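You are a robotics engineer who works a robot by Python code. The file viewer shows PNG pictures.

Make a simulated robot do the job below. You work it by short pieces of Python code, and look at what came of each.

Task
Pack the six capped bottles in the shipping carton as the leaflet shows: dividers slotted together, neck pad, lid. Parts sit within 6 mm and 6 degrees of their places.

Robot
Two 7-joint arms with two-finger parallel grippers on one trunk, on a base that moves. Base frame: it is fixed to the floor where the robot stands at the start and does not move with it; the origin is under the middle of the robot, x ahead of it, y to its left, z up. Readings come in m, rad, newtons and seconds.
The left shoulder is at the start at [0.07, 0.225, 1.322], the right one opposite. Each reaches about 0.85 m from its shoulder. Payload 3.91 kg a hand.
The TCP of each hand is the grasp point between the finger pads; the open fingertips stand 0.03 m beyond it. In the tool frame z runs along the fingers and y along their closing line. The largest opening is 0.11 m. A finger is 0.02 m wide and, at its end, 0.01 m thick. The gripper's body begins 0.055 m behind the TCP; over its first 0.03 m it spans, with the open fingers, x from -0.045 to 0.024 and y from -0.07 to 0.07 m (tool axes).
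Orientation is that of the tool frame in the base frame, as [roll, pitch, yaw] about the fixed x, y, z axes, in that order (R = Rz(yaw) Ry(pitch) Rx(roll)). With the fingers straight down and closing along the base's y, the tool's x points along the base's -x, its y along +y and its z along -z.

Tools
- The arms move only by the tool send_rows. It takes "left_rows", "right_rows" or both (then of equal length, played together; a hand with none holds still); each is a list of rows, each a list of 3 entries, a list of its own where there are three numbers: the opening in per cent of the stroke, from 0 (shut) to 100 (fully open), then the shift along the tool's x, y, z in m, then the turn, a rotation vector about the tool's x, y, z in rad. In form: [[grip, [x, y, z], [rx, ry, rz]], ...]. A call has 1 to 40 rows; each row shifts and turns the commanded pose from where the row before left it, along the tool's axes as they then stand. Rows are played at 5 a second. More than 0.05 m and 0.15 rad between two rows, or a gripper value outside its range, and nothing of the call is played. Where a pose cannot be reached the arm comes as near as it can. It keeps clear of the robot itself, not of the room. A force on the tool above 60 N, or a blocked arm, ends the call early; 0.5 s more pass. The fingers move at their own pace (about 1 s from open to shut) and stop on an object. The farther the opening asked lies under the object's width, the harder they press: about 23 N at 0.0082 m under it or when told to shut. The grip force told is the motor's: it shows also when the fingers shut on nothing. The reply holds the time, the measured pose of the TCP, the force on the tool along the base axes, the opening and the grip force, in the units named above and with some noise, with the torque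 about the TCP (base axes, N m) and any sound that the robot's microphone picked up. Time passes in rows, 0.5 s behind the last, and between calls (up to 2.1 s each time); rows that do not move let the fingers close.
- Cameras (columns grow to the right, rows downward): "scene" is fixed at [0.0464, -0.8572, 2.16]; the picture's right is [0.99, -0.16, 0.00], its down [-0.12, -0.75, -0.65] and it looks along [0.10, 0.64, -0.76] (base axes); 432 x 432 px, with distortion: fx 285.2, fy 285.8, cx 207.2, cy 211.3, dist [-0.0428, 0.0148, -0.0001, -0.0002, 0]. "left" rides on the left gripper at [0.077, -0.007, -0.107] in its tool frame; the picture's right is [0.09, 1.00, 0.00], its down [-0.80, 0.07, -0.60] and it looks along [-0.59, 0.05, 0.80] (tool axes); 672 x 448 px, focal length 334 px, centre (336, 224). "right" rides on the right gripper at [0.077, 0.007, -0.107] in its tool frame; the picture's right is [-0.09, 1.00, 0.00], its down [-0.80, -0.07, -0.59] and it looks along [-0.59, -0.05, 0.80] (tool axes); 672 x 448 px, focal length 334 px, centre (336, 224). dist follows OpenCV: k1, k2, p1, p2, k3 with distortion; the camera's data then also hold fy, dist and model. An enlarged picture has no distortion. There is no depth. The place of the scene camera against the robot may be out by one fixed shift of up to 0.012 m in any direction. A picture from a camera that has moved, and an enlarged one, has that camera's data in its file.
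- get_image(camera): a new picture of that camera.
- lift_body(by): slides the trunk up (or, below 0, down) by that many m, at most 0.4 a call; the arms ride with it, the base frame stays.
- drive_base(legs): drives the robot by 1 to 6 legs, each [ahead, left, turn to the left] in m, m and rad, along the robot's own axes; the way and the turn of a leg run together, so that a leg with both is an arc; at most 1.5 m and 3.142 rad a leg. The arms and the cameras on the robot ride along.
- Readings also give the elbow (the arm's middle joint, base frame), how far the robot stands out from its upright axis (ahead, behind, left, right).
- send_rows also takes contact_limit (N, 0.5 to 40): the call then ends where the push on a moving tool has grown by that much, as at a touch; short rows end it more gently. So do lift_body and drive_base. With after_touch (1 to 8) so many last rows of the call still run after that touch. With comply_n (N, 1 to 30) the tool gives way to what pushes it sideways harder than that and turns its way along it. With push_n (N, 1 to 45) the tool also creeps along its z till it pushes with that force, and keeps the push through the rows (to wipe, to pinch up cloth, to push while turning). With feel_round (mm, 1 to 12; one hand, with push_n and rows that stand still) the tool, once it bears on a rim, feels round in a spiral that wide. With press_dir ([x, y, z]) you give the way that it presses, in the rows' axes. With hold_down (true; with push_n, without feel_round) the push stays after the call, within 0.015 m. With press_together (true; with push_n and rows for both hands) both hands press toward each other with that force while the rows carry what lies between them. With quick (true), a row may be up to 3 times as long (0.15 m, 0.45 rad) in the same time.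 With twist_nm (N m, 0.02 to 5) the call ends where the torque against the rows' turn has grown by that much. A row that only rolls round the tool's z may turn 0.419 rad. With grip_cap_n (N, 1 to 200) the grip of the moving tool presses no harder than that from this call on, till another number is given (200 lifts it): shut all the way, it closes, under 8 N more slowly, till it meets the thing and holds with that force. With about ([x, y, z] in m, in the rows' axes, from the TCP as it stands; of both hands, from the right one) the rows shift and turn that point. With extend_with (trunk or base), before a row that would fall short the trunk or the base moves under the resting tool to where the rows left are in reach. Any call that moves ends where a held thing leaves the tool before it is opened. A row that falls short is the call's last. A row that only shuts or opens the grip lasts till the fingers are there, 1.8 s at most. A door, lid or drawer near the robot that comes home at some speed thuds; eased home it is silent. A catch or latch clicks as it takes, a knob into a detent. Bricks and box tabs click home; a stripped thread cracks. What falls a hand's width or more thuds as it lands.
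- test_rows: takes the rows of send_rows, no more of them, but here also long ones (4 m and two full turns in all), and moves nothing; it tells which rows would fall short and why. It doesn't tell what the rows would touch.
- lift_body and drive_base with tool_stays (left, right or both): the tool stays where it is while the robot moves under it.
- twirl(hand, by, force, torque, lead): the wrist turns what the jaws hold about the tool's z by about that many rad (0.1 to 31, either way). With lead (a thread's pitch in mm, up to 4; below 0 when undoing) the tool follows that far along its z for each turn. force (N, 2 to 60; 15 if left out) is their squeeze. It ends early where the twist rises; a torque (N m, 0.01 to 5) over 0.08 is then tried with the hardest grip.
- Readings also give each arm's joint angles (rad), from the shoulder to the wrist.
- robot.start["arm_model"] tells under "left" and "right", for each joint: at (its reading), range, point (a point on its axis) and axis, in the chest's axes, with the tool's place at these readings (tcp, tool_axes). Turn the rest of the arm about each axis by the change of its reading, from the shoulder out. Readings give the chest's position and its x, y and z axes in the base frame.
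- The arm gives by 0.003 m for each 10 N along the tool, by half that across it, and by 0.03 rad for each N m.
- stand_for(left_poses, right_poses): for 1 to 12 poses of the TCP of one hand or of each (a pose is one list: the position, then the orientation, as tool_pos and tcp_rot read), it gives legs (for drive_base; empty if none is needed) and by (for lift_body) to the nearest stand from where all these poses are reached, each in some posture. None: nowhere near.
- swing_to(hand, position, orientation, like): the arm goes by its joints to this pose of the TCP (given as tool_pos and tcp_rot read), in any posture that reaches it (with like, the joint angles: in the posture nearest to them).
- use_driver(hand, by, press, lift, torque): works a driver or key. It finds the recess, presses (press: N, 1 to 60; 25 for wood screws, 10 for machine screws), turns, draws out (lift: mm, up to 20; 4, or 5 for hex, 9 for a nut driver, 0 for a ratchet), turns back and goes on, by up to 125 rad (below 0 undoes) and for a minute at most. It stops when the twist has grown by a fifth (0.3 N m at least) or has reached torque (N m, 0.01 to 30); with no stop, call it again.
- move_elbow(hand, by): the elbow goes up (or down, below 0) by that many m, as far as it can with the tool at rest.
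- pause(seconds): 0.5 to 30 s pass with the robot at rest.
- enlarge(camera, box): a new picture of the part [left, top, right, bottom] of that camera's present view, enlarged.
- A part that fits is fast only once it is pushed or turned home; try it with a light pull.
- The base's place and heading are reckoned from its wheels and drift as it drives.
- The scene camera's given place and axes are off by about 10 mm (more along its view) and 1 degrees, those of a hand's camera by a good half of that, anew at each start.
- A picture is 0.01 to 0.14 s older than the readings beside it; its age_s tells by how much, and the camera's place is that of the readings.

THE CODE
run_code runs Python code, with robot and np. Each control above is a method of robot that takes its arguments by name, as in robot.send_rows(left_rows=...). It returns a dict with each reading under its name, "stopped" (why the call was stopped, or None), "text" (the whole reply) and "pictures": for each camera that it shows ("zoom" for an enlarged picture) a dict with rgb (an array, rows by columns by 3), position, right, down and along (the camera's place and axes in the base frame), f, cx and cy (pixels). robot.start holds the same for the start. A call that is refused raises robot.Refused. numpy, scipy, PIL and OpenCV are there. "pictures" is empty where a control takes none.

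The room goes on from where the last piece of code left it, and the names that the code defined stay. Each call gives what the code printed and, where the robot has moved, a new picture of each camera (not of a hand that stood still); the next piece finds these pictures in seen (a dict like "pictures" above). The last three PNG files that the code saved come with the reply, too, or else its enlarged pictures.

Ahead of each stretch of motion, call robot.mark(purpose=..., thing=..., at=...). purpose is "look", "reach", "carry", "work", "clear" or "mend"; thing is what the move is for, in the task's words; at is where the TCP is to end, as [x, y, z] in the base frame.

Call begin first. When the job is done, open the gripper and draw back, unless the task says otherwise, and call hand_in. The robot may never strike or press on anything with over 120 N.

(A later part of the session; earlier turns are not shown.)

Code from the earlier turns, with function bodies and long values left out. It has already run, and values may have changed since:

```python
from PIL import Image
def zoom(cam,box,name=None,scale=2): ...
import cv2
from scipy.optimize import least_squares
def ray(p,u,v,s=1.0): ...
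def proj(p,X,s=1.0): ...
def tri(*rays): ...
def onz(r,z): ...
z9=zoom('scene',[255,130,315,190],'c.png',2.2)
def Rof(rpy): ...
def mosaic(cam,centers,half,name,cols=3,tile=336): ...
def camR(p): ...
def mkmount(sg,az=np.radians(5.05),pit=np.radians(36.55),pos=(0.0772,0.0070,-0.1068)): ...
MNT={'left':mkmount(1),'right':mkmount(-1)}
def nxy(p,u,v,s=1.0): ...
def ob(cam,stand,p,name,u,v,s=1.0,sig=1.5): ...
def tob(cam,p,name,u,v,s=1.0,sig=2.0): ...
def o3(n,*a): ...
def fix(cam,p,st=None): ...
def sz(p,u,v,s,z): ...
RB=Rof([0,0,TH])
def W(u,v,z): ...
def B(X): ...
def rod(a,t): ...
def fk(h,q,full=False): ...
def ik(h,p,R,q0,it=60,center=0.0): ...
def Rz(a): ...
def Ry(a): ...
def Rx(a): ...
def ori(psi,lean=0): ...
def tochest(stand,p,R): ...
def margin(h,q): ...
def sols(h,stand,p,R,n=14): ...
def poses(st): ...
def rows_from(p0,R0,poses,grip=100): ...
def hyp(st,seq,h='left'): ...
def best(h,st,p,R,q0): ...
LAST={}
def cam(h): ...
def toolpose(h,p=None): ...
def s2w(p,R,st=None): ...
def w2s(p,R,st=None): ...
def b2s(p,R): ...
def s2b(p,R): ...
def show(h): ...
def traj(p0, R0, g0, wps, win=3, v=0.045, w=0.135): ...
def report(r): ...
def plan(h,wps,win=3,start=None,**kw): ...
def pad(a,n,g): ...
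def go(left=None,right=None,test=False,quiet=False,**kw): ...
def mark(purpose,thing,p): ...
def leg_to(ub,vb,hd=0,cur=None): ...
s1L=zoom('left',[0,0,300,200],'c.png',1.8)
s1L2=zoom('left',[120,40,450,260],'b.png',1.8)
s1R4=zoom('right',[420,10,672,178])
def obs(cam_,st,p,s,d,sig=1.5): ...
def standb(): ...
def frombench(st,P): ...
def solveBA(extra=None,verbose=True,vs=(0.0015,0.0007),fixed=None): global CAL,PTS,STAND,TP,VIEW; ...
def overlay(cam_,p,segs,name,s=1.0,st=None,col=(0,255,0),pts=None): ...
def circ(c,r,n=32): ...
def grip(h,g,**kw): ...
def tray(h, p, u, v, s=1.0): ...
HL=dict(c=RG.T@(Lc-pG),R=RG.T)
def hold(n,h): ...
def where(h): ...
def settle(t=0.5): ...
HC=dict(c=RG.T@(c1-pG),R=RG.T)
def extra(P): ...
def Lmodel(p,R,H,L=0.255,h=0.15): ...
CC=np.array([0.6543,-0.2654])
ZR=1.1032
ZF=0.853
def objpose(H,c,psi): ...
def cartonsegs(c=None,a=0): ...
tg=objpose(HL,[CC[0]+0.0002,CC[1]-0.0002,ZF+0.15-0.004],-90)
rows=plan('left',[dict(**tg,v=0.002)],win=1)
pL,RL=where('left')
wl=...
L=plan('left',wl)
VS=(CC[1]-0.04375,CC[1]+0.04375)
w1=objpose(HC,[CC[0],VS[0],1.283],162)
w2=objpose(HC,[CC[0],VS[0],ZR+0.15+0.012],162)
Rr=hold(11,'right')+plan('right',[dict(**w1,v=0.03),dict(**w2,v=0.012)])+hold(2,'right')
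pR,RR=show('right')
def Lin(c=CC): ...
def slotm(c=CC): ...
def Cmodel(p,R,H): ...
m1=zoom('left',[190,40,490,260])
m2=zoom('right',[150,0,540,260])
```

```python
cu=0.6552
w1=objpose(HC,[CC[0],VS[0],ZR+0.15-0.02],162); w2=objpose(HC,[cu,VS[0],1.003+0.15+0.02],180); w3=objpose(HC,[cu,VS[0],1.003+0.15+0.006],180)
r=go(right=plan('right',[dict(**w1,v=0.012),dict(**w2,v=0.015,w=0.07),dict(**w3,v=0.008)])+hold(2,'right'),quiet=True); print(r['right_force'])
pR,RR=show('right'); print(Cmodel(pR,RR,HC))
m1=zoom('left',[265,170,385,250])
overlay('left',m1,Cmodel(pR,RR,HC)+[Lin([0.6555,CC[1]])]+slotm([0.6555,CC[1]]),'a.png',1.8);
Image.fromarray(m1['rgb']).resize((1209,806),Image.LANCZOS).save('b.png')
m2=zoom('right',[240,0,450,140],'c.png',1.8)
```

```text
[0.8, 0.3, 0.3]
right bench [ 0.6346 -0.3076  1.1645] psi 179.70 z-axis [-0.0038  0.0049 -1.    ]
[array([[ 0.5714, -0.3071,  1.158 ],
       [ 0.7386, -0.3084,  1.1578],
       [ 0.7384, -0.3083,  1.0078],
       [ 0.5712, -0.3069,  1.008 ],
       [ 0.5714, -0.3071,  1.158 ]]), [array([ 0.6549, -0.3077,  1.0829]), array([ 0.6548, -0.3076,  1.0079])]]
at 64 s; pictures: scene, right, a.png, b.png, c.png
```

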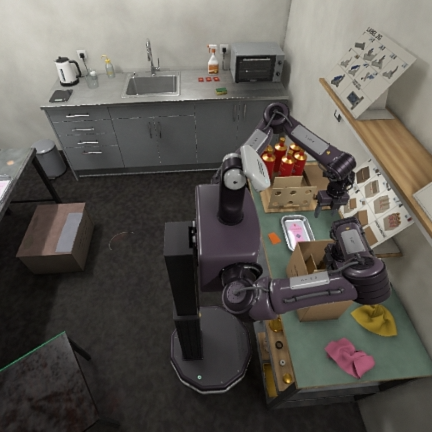

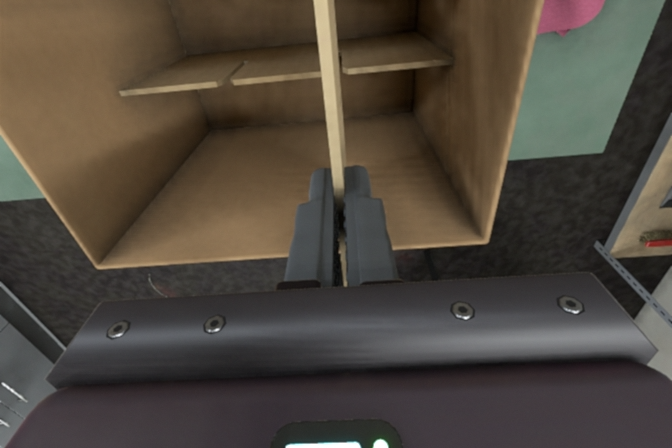

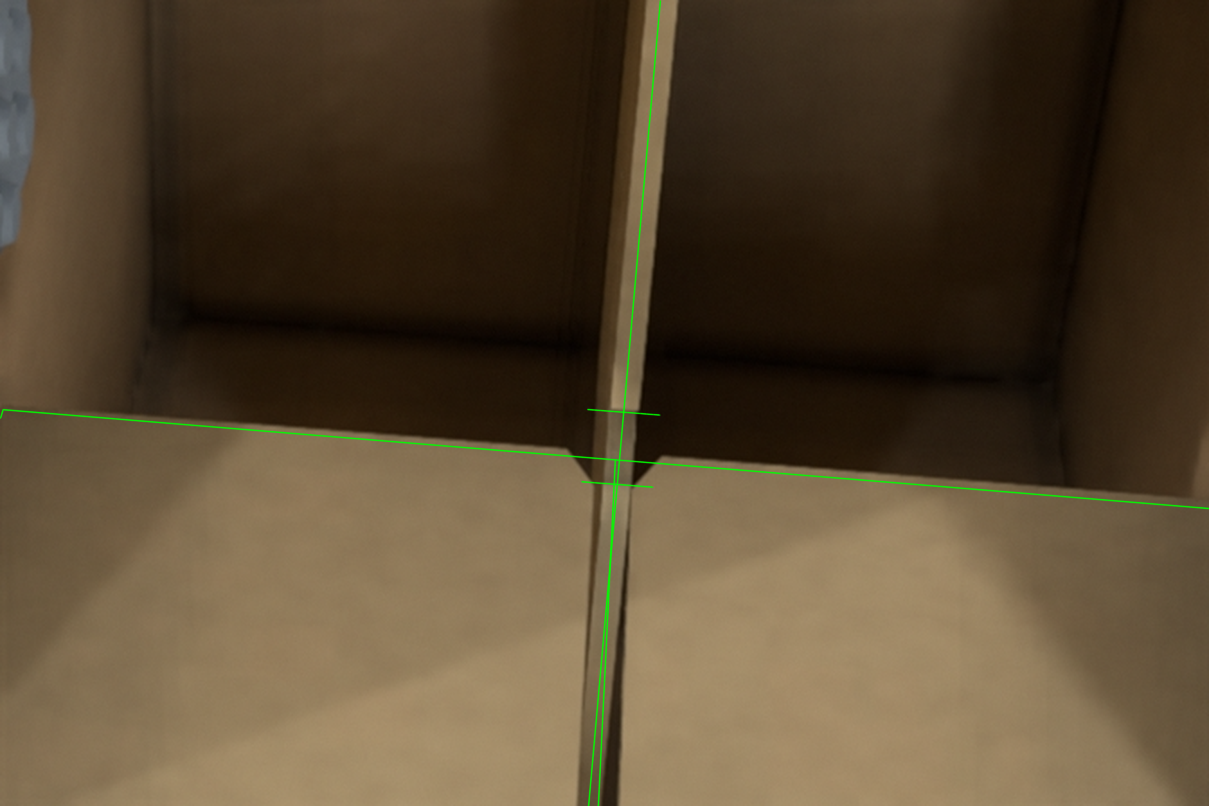

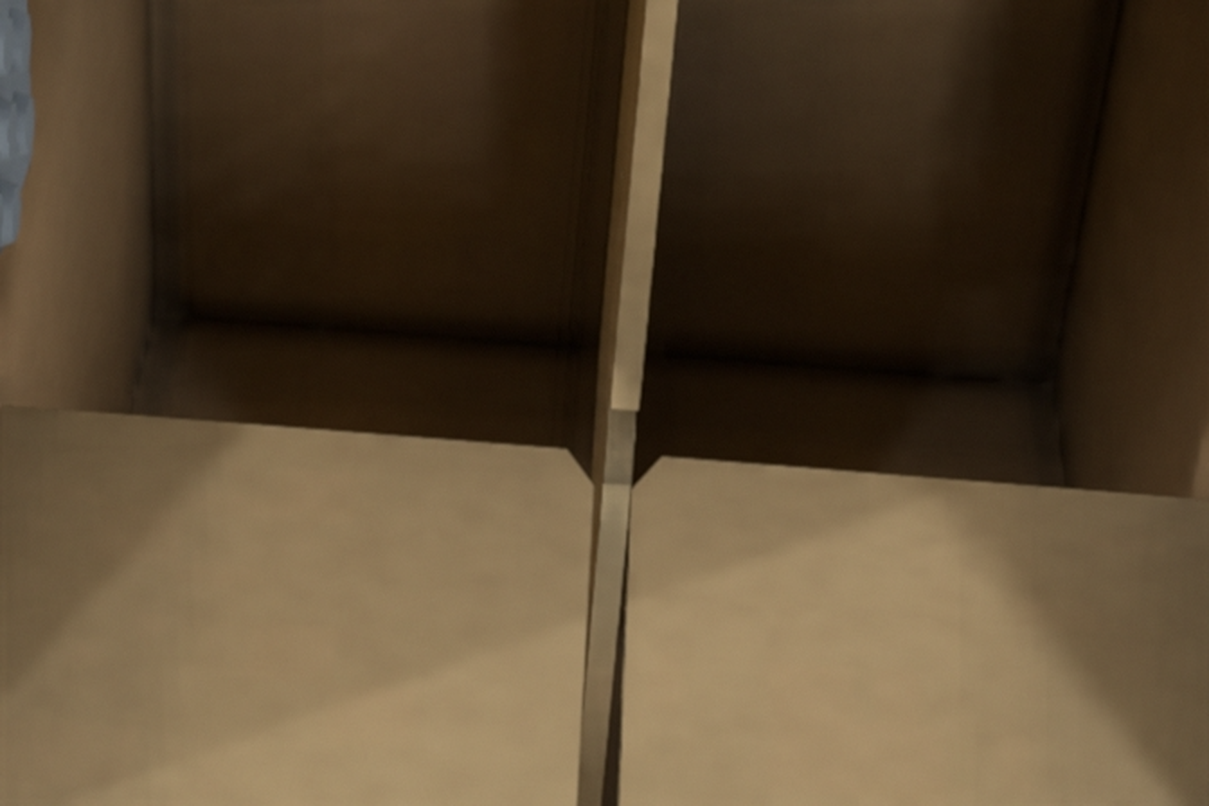

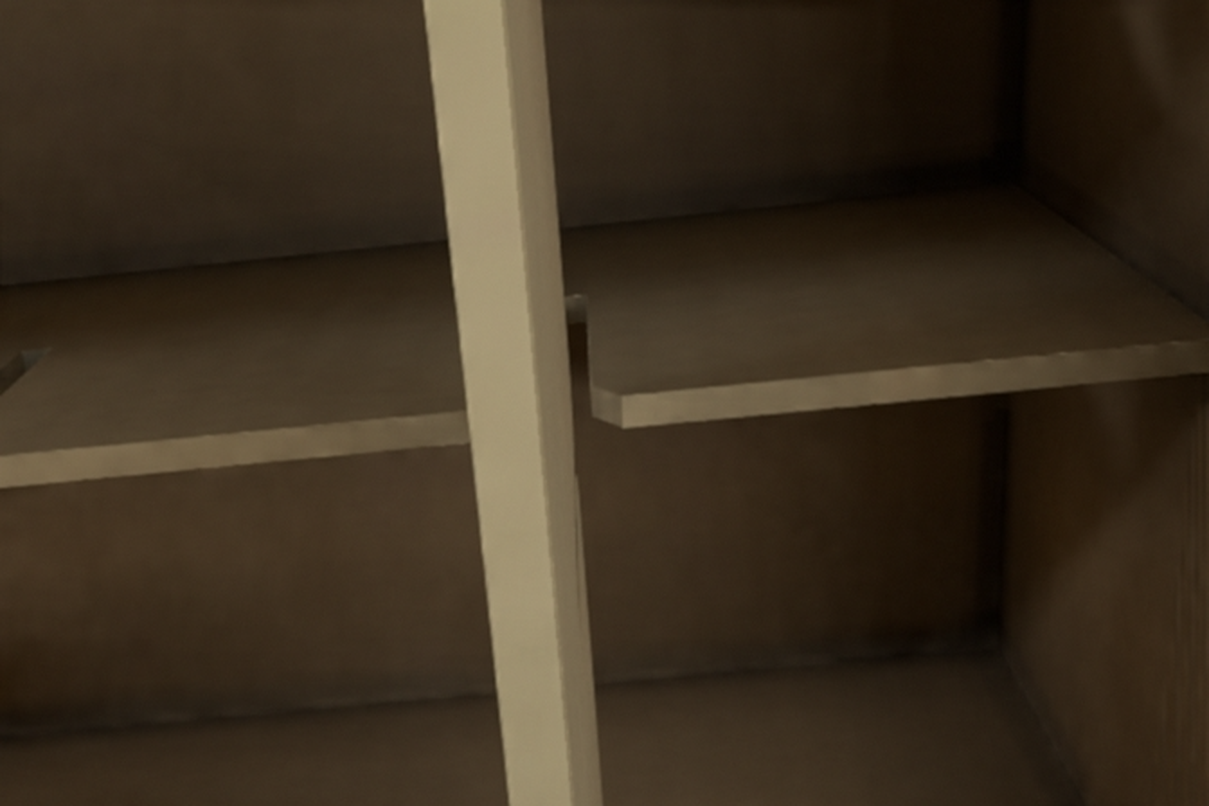

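```python
Rins=Rof([0,0.0025,0])@ori(180); print(Rins[:,2])
def pz(z,u,v,H=HC,R=None): 
    R=Rins if R is None else R
    return dict(p=np.array([u,v,z])-R@H['c'],R=R)
rows=plan('right',[dict(**pz(1.153,0.6556,VS[0]),v=0.003),dict(**pz(0.999,0.6552,VS[0]),v=0.005)],win=1)
print(len(rows))
mark('work','cross divider',pz(1.003,0.6552,VS[0])['p'])
r=go(right=rows,contact_limit=4,quiet=True); settle(); print(LAST['right_mean force'],LAST['right_torque'])
pR,RR=show('right'); print(Cmodel(pR,RR,HC)[0])
m1=zoom('left',[190,80,490,260])
overlay('left',m1,Cmodel(pR,RR,HC)+cartonsegs()+[Lin([0.6555,CC[1]])],'a.png',1.8);
```

```text
[-0.0025  0.     -1.    ]
34
STOPPED stopped in row 34 (right hand): the force on the tool changed by as much as was asked; the commanded pose now lies on the row's line, as far along as the tool got
  time_s 71.7
  left_tool_pos [0.6274, -0.1894, 1.2796]
  left_tcp_rot [-3.136, 0.004, 1.443]
  left_force [0.1, 0.2, 0.0]
  left_torque [0.02, -0.02, 0.02]
  left_opening 0.0601
  left_gripper_force 0.2
  left_joint angles [2.342, 0.607, -2.206, 1.808, -1.285, 0.562, 1.094]
  left_elbow [0.4337, 0.0346, 1.5926]
  right_tool_pos [0.5833, -0.3865, 1.0098]
  right_tcp_rot [3.136, 0.005, -0.128]
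  right_force [0.9, -0.2, 0.1]
  right_torque [0.0, -0.02, 0.0]
  right_opening 0.0031
  right_gripper_force 23.2
  right_joint angles [1.679, 0.065, -2.241, 1.471, -0.923, 0.169, -0.159]
  right_elbow [0.4573, -0.5892, 1.4414]
  right joints allow a turn about the tool's z of [3.491, -2.967]
  robot x, y, heading [0.1203, -0.3074, -0.139]
  chest position [0.1293, -0.3091, 1.4226]
  stops so far 1, the hardest at 67 N
  stopped in row 34 (right hand) the force on the tool changed by as much as was asked; the commanded pose now lies on the row's line, as far along as the tool got
[-0.03, 0.18, 0.12] [-0.02, -0.01, -0.02]
right bench [ 0.6351 -0.31    1.0094] psi -179.86 z-axis [-0.0045 -0.0045 -1.    ]
[[ 0.572  -0.3099  1.0028]
 [ 0.7392 -0.31    1.0025]
 [ 0.7389 -0.3113  0.8525]
 [ 0.5717 -0.3112  0.8528]
 [ 0.572  -0.3099  1.0028]]
at 72 s; pictures: scene, right, a.png
```

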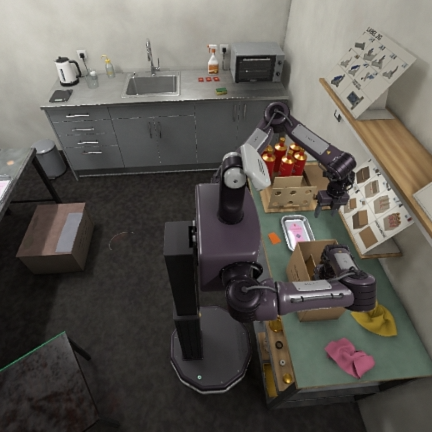

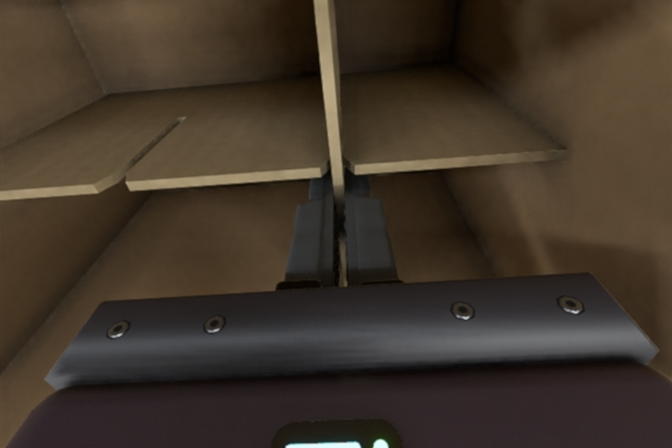

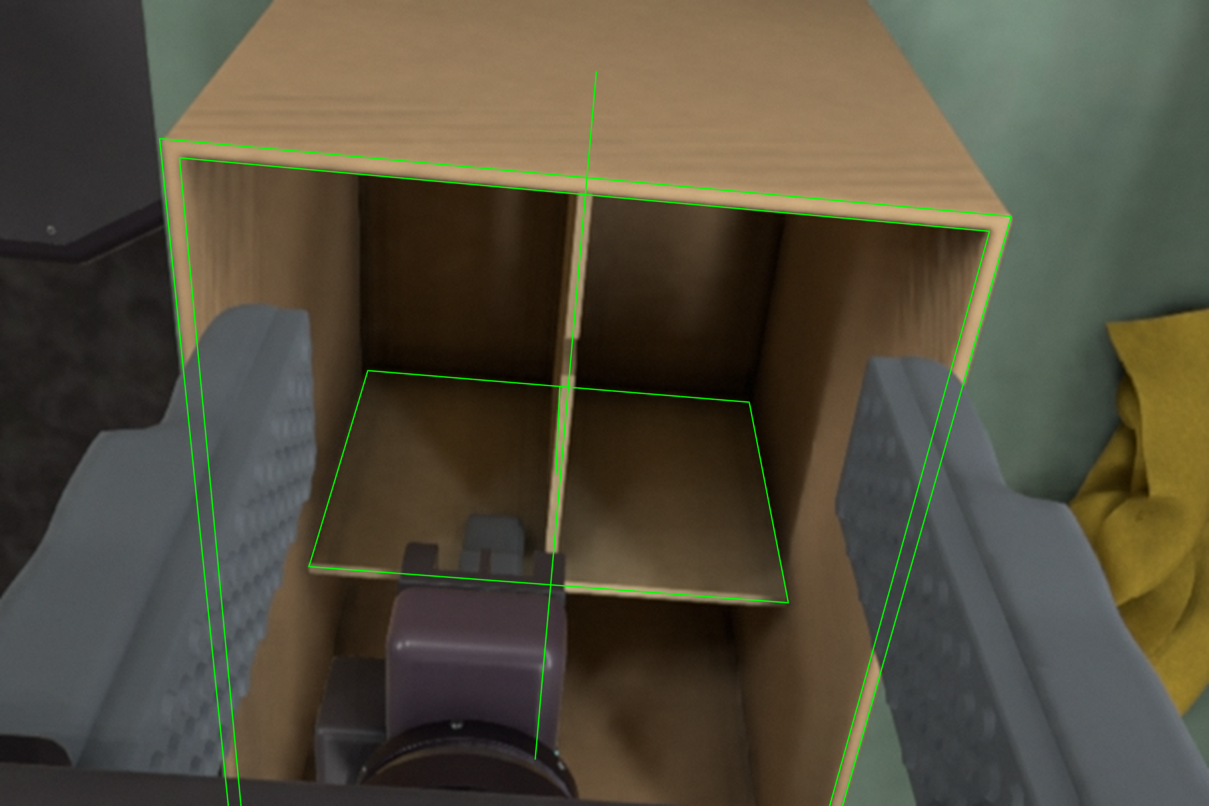

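```python
mark('clear','cross divider',[pR[0],pR[1],1.20])
r=grip('right',18)
r=go(right=plan('right',[dict(p=[pR[0],pR[1],1.05],R=ori(180),v=0.015,g=20),dict(p=[pR[0],pR[1]-0.0,1.15],v=0.04),dict(p=[0.66,pR[1]-0.01,1.20],v=0.04)]),quiet=True)
show('right')
n1=zoom('right',[60,0,560,290]); overlay('right',n1,cartonsegs()+[Lin([0.6555,CC[1]])]+slotm([0.6555,CC[1]]),'a.png',1.8)
if not r.get('stopped'):
    mark('reach','bottle',[0.654,0.55,1.28])
    r=robot.drive_base(legs=[leg_to(0.165,0.35)]); report(r); settle(); show('left'); show('right')
```

```text
right open 0.0203 F 0.1 [0.3, 0.1, -0.1] [0.01, 0.0, -0.02]
right bench [ 0.6581 -0.3212  1.1995] psi -179.76 z-axis [ 0.0061  0.002  -1.    ]
  time_s 80.0
  left_tool_pos [0.7048, 0.4399, 1.2802]
  left_tcp_rot [-3.136, 0.003, 1.448]
  left_force [-0.3, 0.0, 0.5]
  left_torque [0.0, 0.02, 0.02]
  left_opening 0.0601
  left_gripper_force 0.1
  left_joint angles [2.344, 0.607, -2.206, 1.808, -1.286, 0.564, 1.093]
  left_elbow [0.5119, 0.6623, 1.5908]
  right_tool_pos [0.6847, 0.2276, 1.2]
  right_tcp_rot [3.142, -0.006, -0.122]
  right_force [0.2, 0.2, 0.5]
  right_torque [0.0, -0.01, -0.03]
  right_opening 0.0216
  right_gripper_force 0.1
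  right_joint angles [2.047, 0.195, -2.054, 1.606, -1.168, 0.443, -0.195]
  right_elbow [0.4993, 0.007, 1.5509]
  robot x, y, heading [0.2024, 0.3163, -0.135]
  chest position [0.2075, 0.3174, 1.4215]
  stops so far 1, the hardest at 67 N
left bench [0.6487 0.5239 1.2789] psi -89.61 z-axis [-0.0051 -0.0019 -1.    ]
right bench [0.6562 0.3116 1.1994] psi -179.52 z-axis [ 0.0068  0.0007 -1.    ]
at 81 s; pictures: scene, right, left, a.png
```

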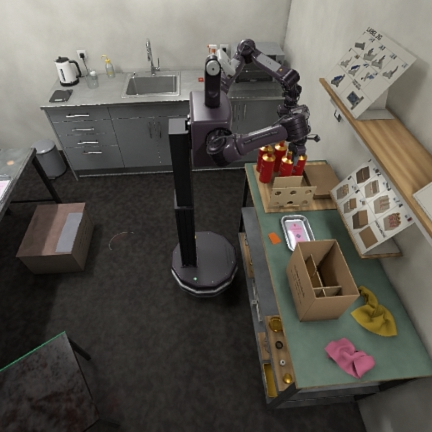

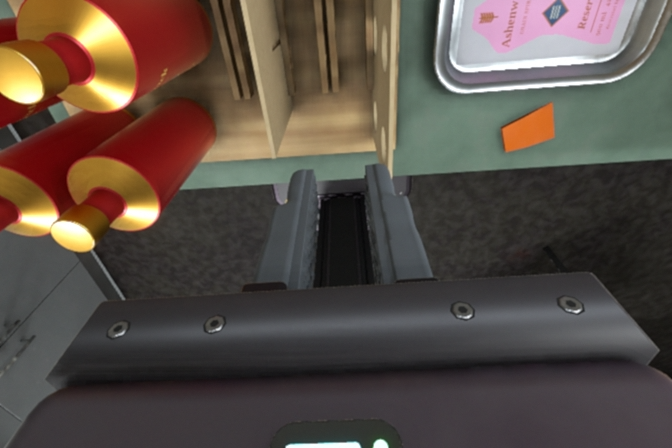

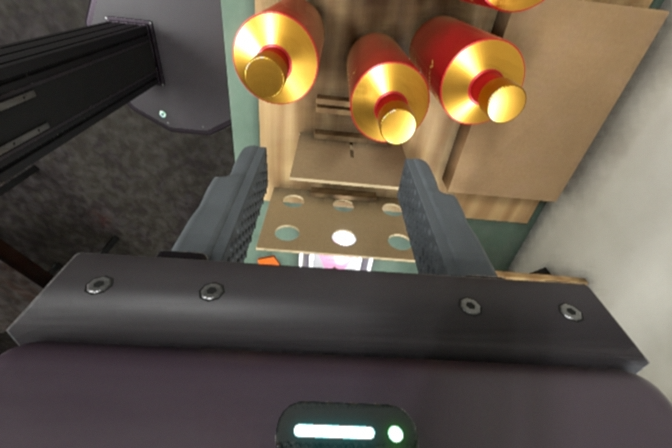

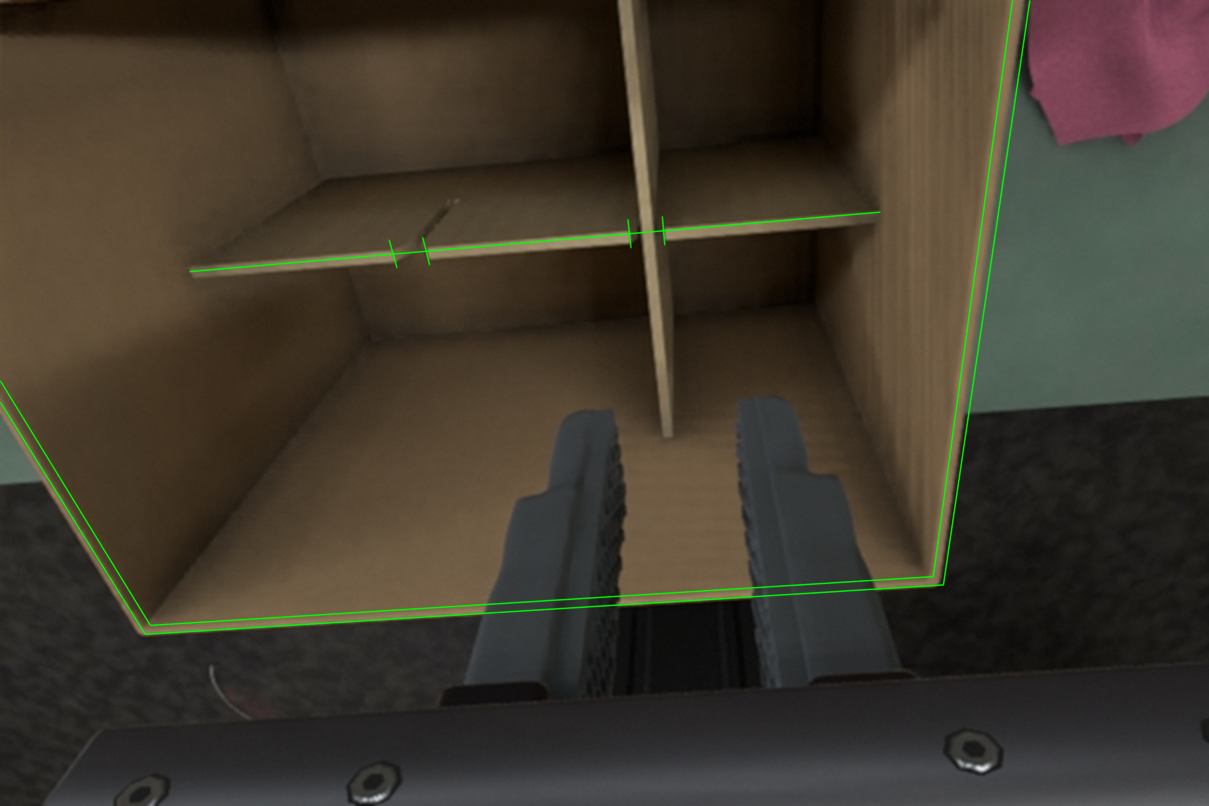

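```python
t1=zoom('left',[225,0,535,210],'a.png',1.8)
t2=zoom('right',[400,0,640,160],'b.png',1.5)
t3=zoom('right',[0,20,330,260],'c.png',1.8)
```

```text
at 81 s; pictures: a.png, b.png, c.png
```

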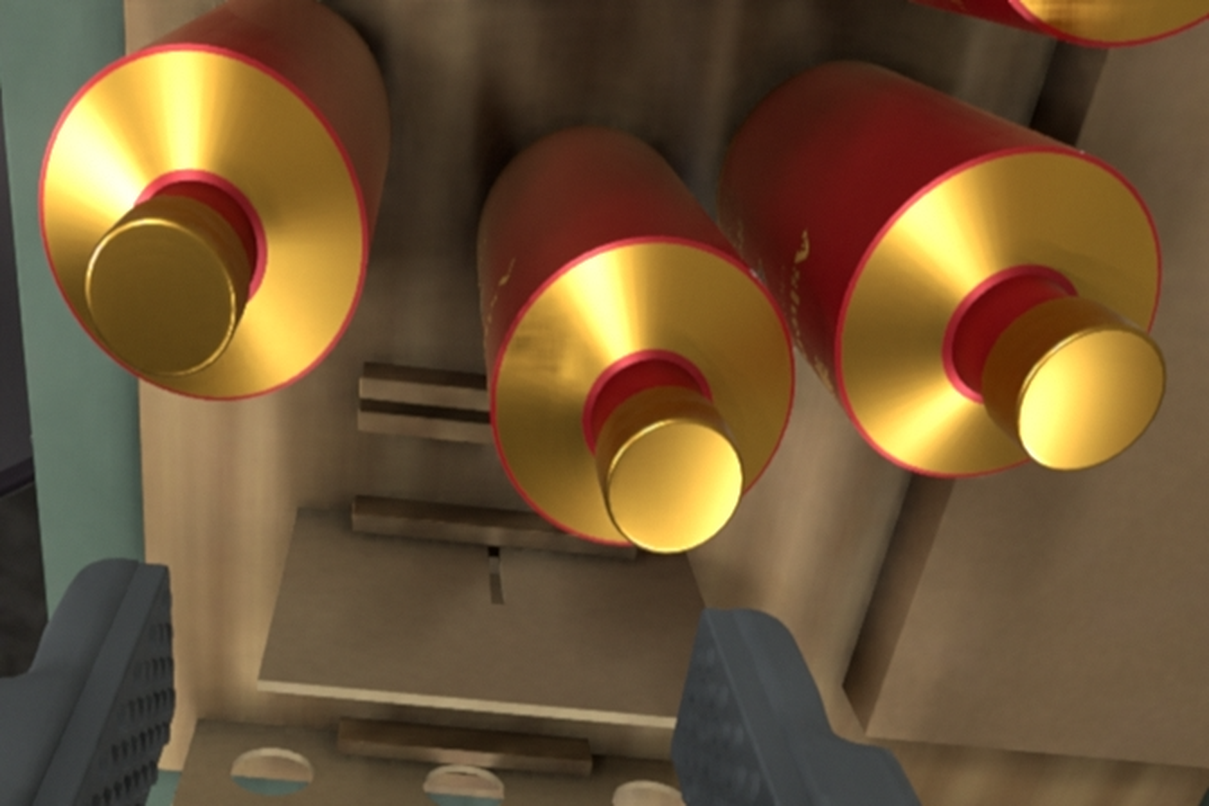

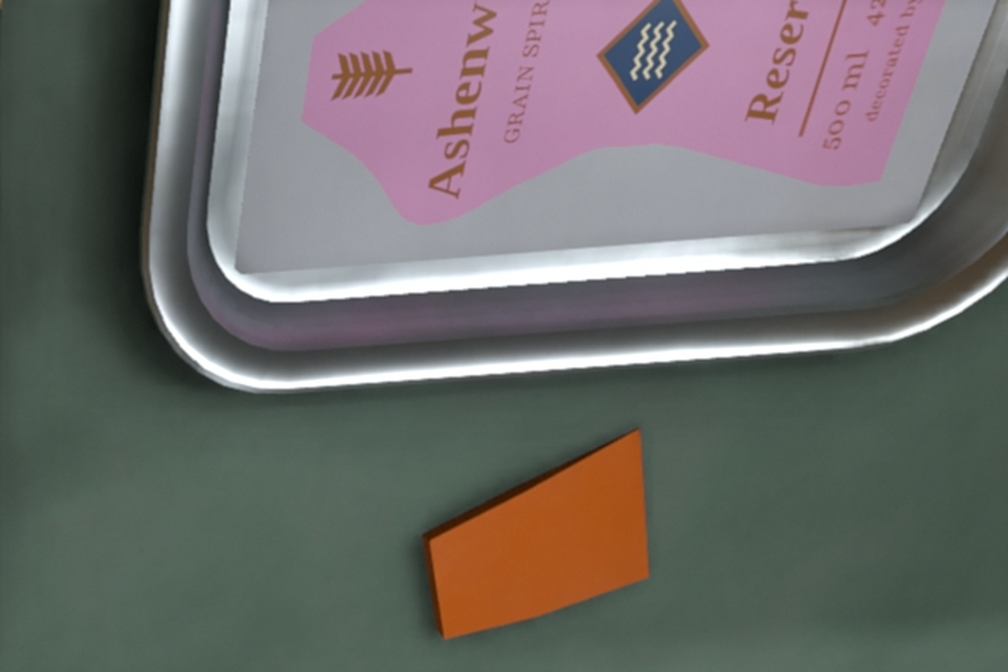

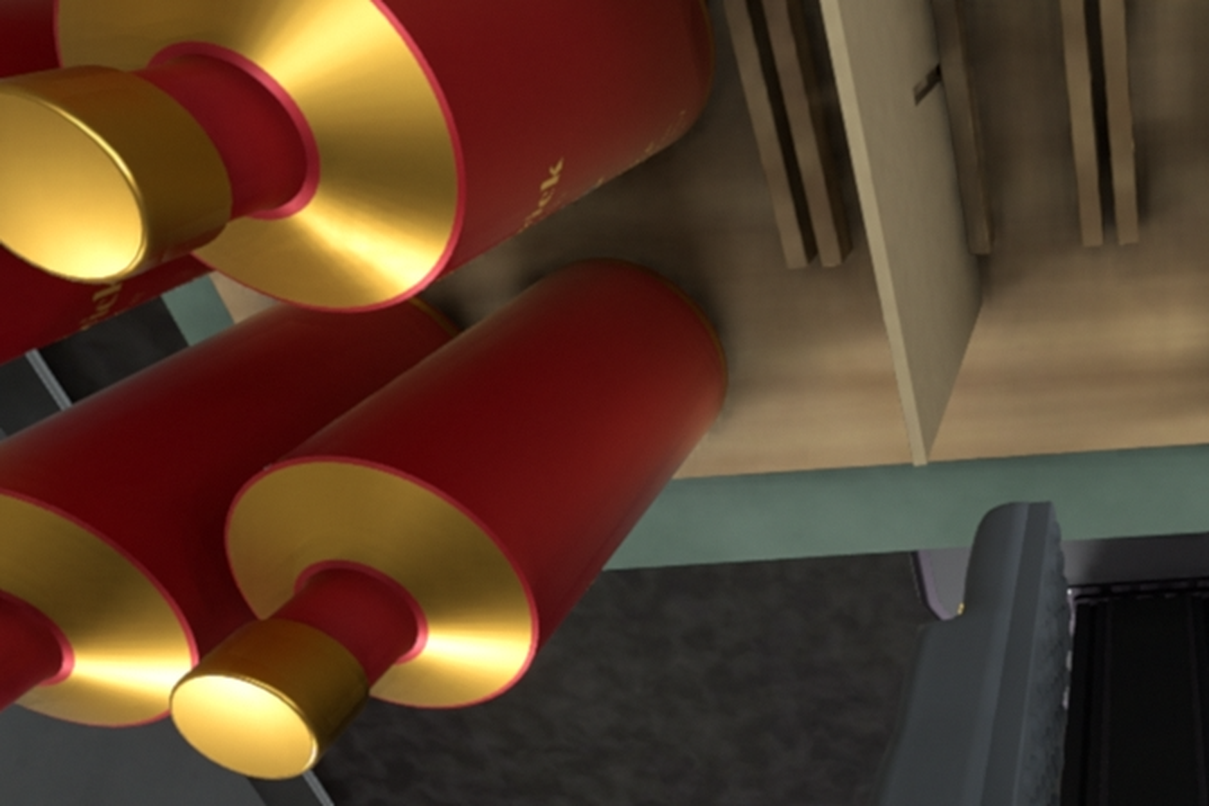

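```python
obs('right',4,t2,1.5,dict(or1=(648,577),or2=(640,429),or3=(429,541),or4=(445,638),dia=(653,52),wheat=(412,71),tr1=(235,272)))
obs('right',4,t3,1.8,dict(c2Tn=(920,464),cap00=(244,727)))
obs('left',4,t1,1.8,dict(c2Tn=(259,685),cap00=(162,297),cap20=(1091,399),lid_nr=(865,738)),2)
solveBA(extra,vs=(0.0015,0.0008),verbose=False); CUR=4; print(STAND)
from scipy.ndimage import map_coordinates,gaussian_filter
def gold(p):
    im=gaussian_filter(p['rgb'].astype(float),(0.7,0.7,0)); return (im[...,1]-im[...,2])/(im[...,0]+20)
def ringpts(q,G,c,r,z,rng=12,R=None,n=72):
    # gold inside, red outside
    t=np.linspace(0,2*np.pi,n,endpoint=False); e=np.stack([np.cos(t),np.sin(t),0*t],1)
    P=np.r_[c[:2],z]+r*e; uv=proj(q,P@RB.T); uv2=proj(q,(P+0.001*e)@RB.T); nr=uv2-uv; nr/=np.linalg.norm(nr,axis=1)[:,None]
    s=np.arange(-rng,rng+.01,0.5); out=[]
    for a,b in zip(uv,nr):
        xy=a+s[:,None]*b
        if xy.min()<2 or xy[:,0].max()>G.shape[1]-3 or xy[:,1].max()>G.shape[0]-3: continue
        g=map_coordinates(G,xy[:,::-1].T,order=1); d=g[:-4]-g[4:]; k=np.argmax(d)
        if d[k]>0.15 and 0<k<len(d)-1 and g[min(k+6,len(g)-1)]<0.08: out.append(a+(s[k]+1)*b)
    return np.array(out).reshape(-1,2)
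def fitring(views,c0,r=0.0385,z=1.04,free=False,rngs=(14,6,3)):
    x=np.r_[c0[:2],r,z]; Gs=[gold(p) for _,p,_ in views]; qs=[fix(c,p,st) for c,p,st in views]
    for rg in rngs:
        RY=[]
        for q,G in zip(qs,Gs):
            for u,v in ringpts(q,G,x[:2],x[2],x[3],rg): o,d=ray(q,u,v); RY.append(np.r_[B(o),B(d)])
        RY=np.array(RY)
        def f(y):
            y=y if free else np.r_[y,r,z]
            P=RY[:,:3]+RY[:,3:]*((y[3]-RY[:,2])/RY[:,5])[:,None]; return (np.linalg.norm(P[:,:2]-y[:2],axis=1)-y[2])*1000
        s=least_squares(f,x if free else x[:2],loss='cauchy',f_scale=0.4,x_scale=0.001); x=s.x if free else np.r_[s.x,r,z]
    return x,len(RY),np.median(np.abs(s.fun))
print(fitring([('left',t1,4),('right',t3,4),('left',s1L,1),('right',s1R4,1)],B(PTS['cap00']),free=True))
print(fitring([('left',t1,4),('right',t3,4)],[0.703,0.509],free=True))
print(fitring([('left',t1,4),('left',s1L2,1),('scene',z9,0)],B(PTS['cap20']),free=True))
print({n:B(PTS[n]) for n in PTS if n[:3] in('cap','c2T')})
```

```text
[[ 0.      0.      0.    ]
 [ 0.0057  0.005   0.0086]
 [ 0.0046  0.0049  0.0091]
 [ 0.0058 -0.0023  0.0191]
 [ 0.0099  0.0039  0.0294]]
(array([0.5888, 0.5366, 0.0386, 1.0431]), 108, np.float64(0.2309144586186071))
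(array([0.7024, 0.5085, 0.0389, 1.0437]), 54, np.float64(0.14142259417437159))
(array([0.7879, 0.5374, 0.0385, 1.0424]), 105, np.float64(0.21741445954048116))
{'c2Tf': array([0.7672, 0.3924, 1.007 ]), 'c2Tn': array([0.6004, 0.3922, 1.0071]), 'cap00': array([0.5882, 0.5366, 1.1022]), 'cap01': array([0.5884, 0.6366, 1.1013]), 'cap10': array([0.689 , 0.537 , 1.1011]), 'cap11': array([0.6884, 0.6367, 1.101 ]), 'cap20': array([0.7879, 0.5369, 1.1014]), 'cap21': array([0.7876, 0.6366, 1.102 ])}
at 81 s; pictures: none, as the robot has not moved
```

```python
show('left');show('right')
bt=np.array([0.7024,0.5085])
mark('reach','bottle',[*bt,1.098])
r=go(left=plan('left',[dict(p=[*bt,1.20],R=ori(-135),v=0.03),dict(p=[*bt,1.145],v=0.02)])+hold(2,'left'),quiet=True); pL,RL=show('left')
t4=zoom('left',[200,0,480,200]); fr=fitring([('left',t4,None)],bt,0.0386,1.043); print(fr)
overlay('left',t4,[circ([*fr[0][:2],1.043],0.0386),circ([*fr[0][:2],1.1017],0.0155),circ([*fr[0][:2],0.857],0.040)],'a.png',1.8);
```

```text
left bench [0.6467 0.5371 1.2789] psi -89.03 z-axis [-0.0051 -0.002  -1.    ]
right bench [0.6563 0.3249 1.1994] psi -178.94 z-axis [ 0.0067  0.0008 -1.    ]
left bench [0.7029 0.5086 1.1449] psi -134.91 z-axis [-0.0013 -0.0003 -1.    ]
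(array([0.7025, 0.5072, 0.0386, 1.043 ]), 50, np.float64(0.01094021270146503))
at 83 s; pictures: scene, left, a.png
```

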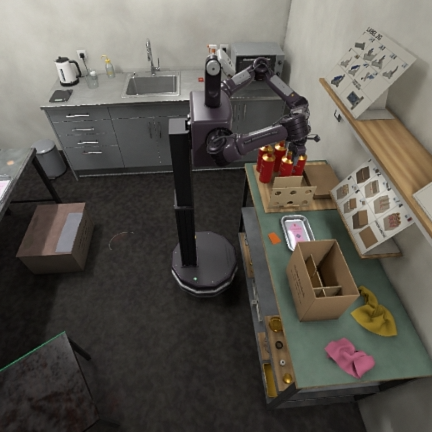

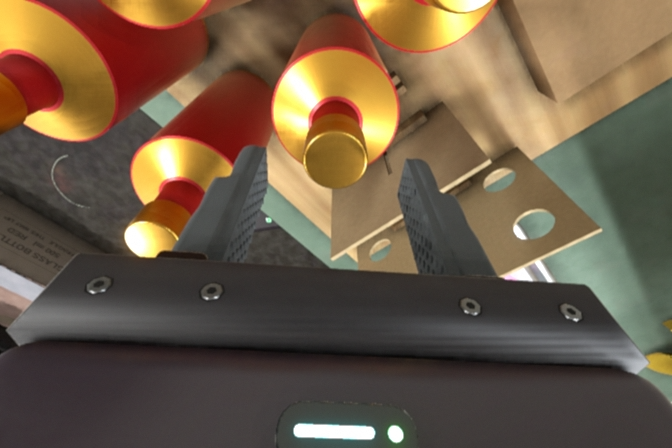

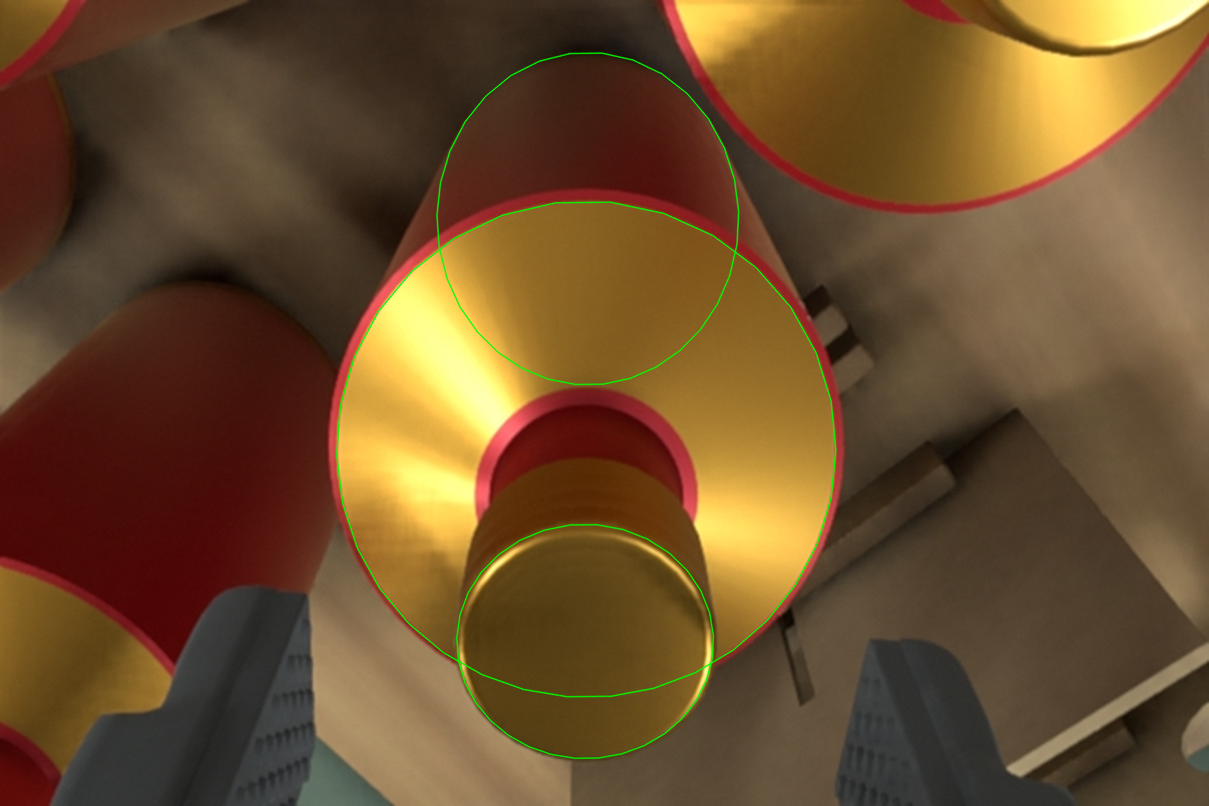

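```python
def camwhere(h): return s2b(*toolpose(h))
def take(h,c,psi,z=1.098):
    pw,_=where(h); pc,_=camwhere(h); t=np.r_[np.array(c[:2])+(pw-pc)[:2],z]
    r=go(**{h:plan(h,[dict(p=t,R=ori(psi),v=0.014)],win=2)},quiet=True)
    if r.get('stopped'): return
    grip(h,0); return show(h)
def toolring(h,name=None,z0=0.055):
    # bottle's gold ring and foot in the tool frame, from the hand's own camera
    p=zoom(h,[170,0,510,230]); Rm,pm=MNT[h]; dR,dt=CAL[h]; R=Rm@dR
    q=dict(p); q.update(position=RB@(pm+Rm@dt),right=RB@R[:,0],down=RB@R[:,1],along=RB@R[:,2])
    G=gold(p); x=np.array([0,0,z0])
    for rg in (25,8,3):
        RY=np.array([np.r_[B(o),B(d)] for o,d in (ray(q,u,v) for u,v in ringpts(q,G,x[:2],0.0386,x[2],rg,n=144))])
        def f(y):
            P=RY[:,:3]+RY[:,3:]*((y[2]-RY[:,2])/RY[:,5])[:,None]; return (np.linalg.norm(P[:,:2]-y[:2],axis=1)-0.0386)*1000
        s=least_squares(f,x,loss='cauchy',f_scale=0.3,x_scale=0.001); x=s.x
    print(h,'ring in tool',x,len(RY),np.median(np.abs(s.fun)))
    if name:
        im=np.array(Image.fromarray(p['rgb']).resize((1209,806),Image.LANCZOS))
        for c,rr in ((x,0.0386),(x+[0,0,0.186],0.040)):
            uv=proj(q,np.array(circ(c,rr,64))@RB.T,1.8); cv2.polylines(im,[np.round(uv*16).astype(np.int32)],False,(0,255,0),1,cv2.LINE_AA,4)
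        Image.fromarray(im).save(name)
    return x
pG,RG=take('left',fr[0],-135)
x0=toolring('left')
mark('carry','bottle',[pG[0],pG[1],1.12])
r=go(left=plan('left',[dict(p=pG+[0,0,0.02],v=0.008)],win=2)+hold(2,'left'),quiet=True); print(r['left_force'],r['left_opening'],r['left_torque']); show('left')
x1=toolring('left','a.png')
```

```text
left open 0.0313 F 23.0 [-0.1, -0.2, -0.6] [0.05, 0.03, 0.02]
left bench [0.7029 0.508  1.0986] psi -134.93 z-axis [ 0.0014 -0.0008 -1.    ]
left ring in tool [-0.0004 -0.0001  0.0557] 86 0.0033031991718453224
[0.4, 1.2, -5.6] 0.0313 [-0.01, -0.03, 0.0]
left bench [0.7035 0.5075 1.1171] psi -135.00 z-axis [ 0.0021 -0.0031 -1.    ]
left ring in tool [-0.0004 -0.0002  0.0557] 87 0.003182896110724698
at 88 s; pictures: scene, left, a.png
```

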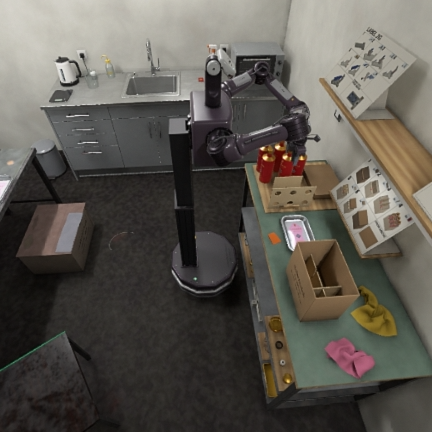

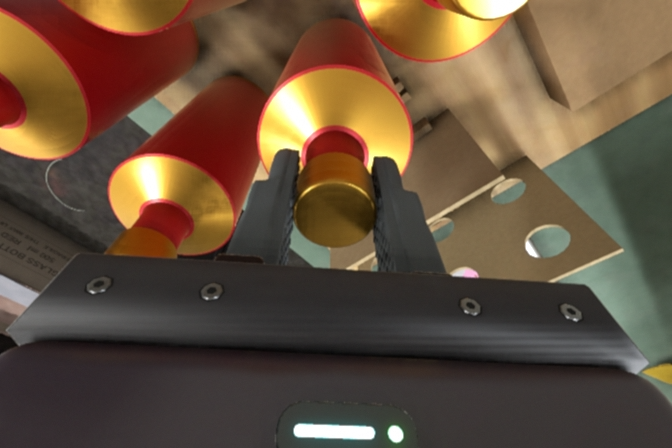

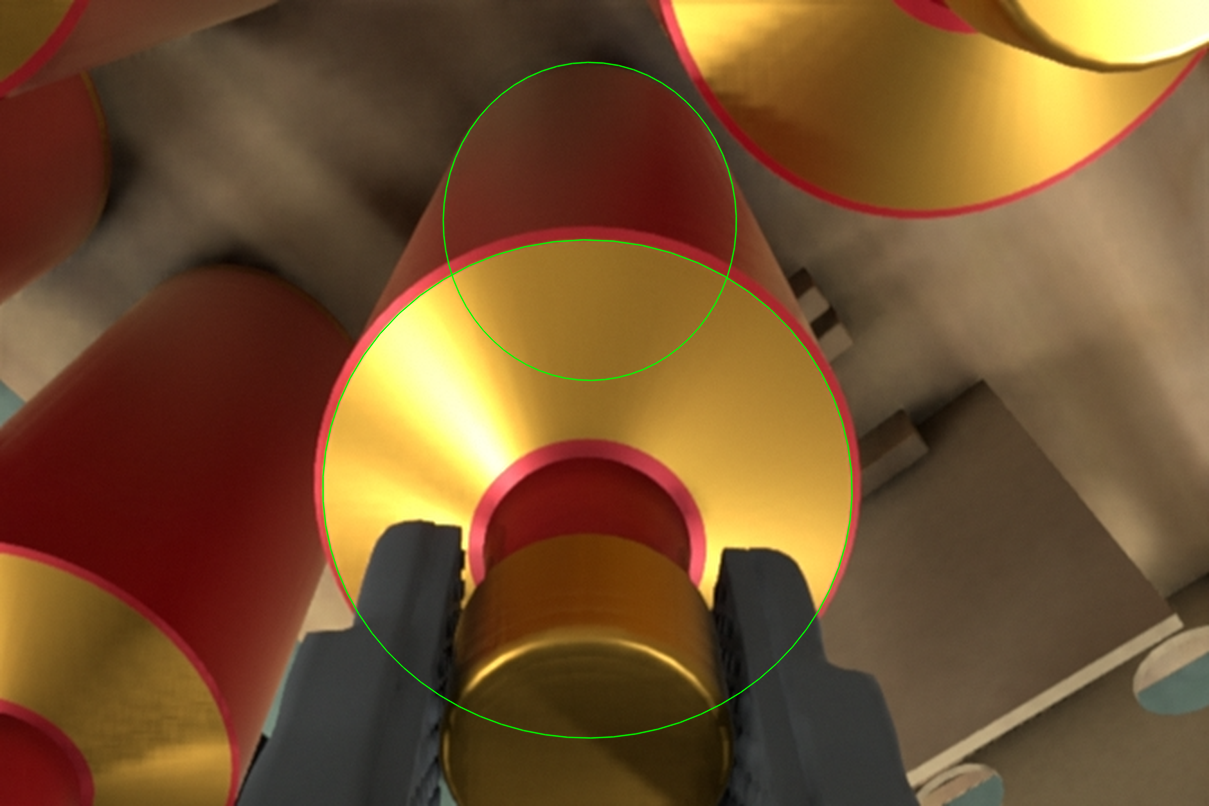

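```python
c2=B((PTS['c2Tn']+PTS['c2Tf'])/2); print(c2)
wl=[dict(p=[0.695,0.5085,1.2],R=ori(-135),v=0.03),dict(p=[0.692,0.5085,1.375],v=0.035),dict(p=[0.63,0.565,1.375],v=0.025)]
L=plan('left',wl)
Rr=hold(10,'right')+plan('right',[dict(p=[c2[0]-0.0215,c2[1],1.13],R=ori(180),v=0.03,g=20),dict(p=[c2[0]-0.0215,c2[1],1.06],v=0.02)])+hold(2,'right')
go(L,Rr,test=True)
mark('carry','bottle',wl[-1]['p'])
r=go(L,Rr,quiet=True); show('left'); show('right'); print(r['left_force'],r['right_force'])
a=zoom('right',[290,200,410,280],'a.png',1.2)
overlay('right',cam('right'),[[B(PTS[k+'Tn']),B(PTS[k+'Tf'])] for k in ('c2','pad')],'b.png',1.8);
```

```text
[0.6838 0.3923 1.0071]
22 rows; every row is in reach
left bench [0.6287 0.5652 1.3754] psi -134.97 z-axis [-0.001   0.0042 -1.    ]
right bench [0.6626 0.393  1.0591] psi -179.86 z-axis [ 0.0012  0.0035 -1.    ]
[0.0, 0.4, -5.8] [-0.1, 0.4, 0.2]
at 92 s; pictures: scene, right, left, a.png, b.png
```

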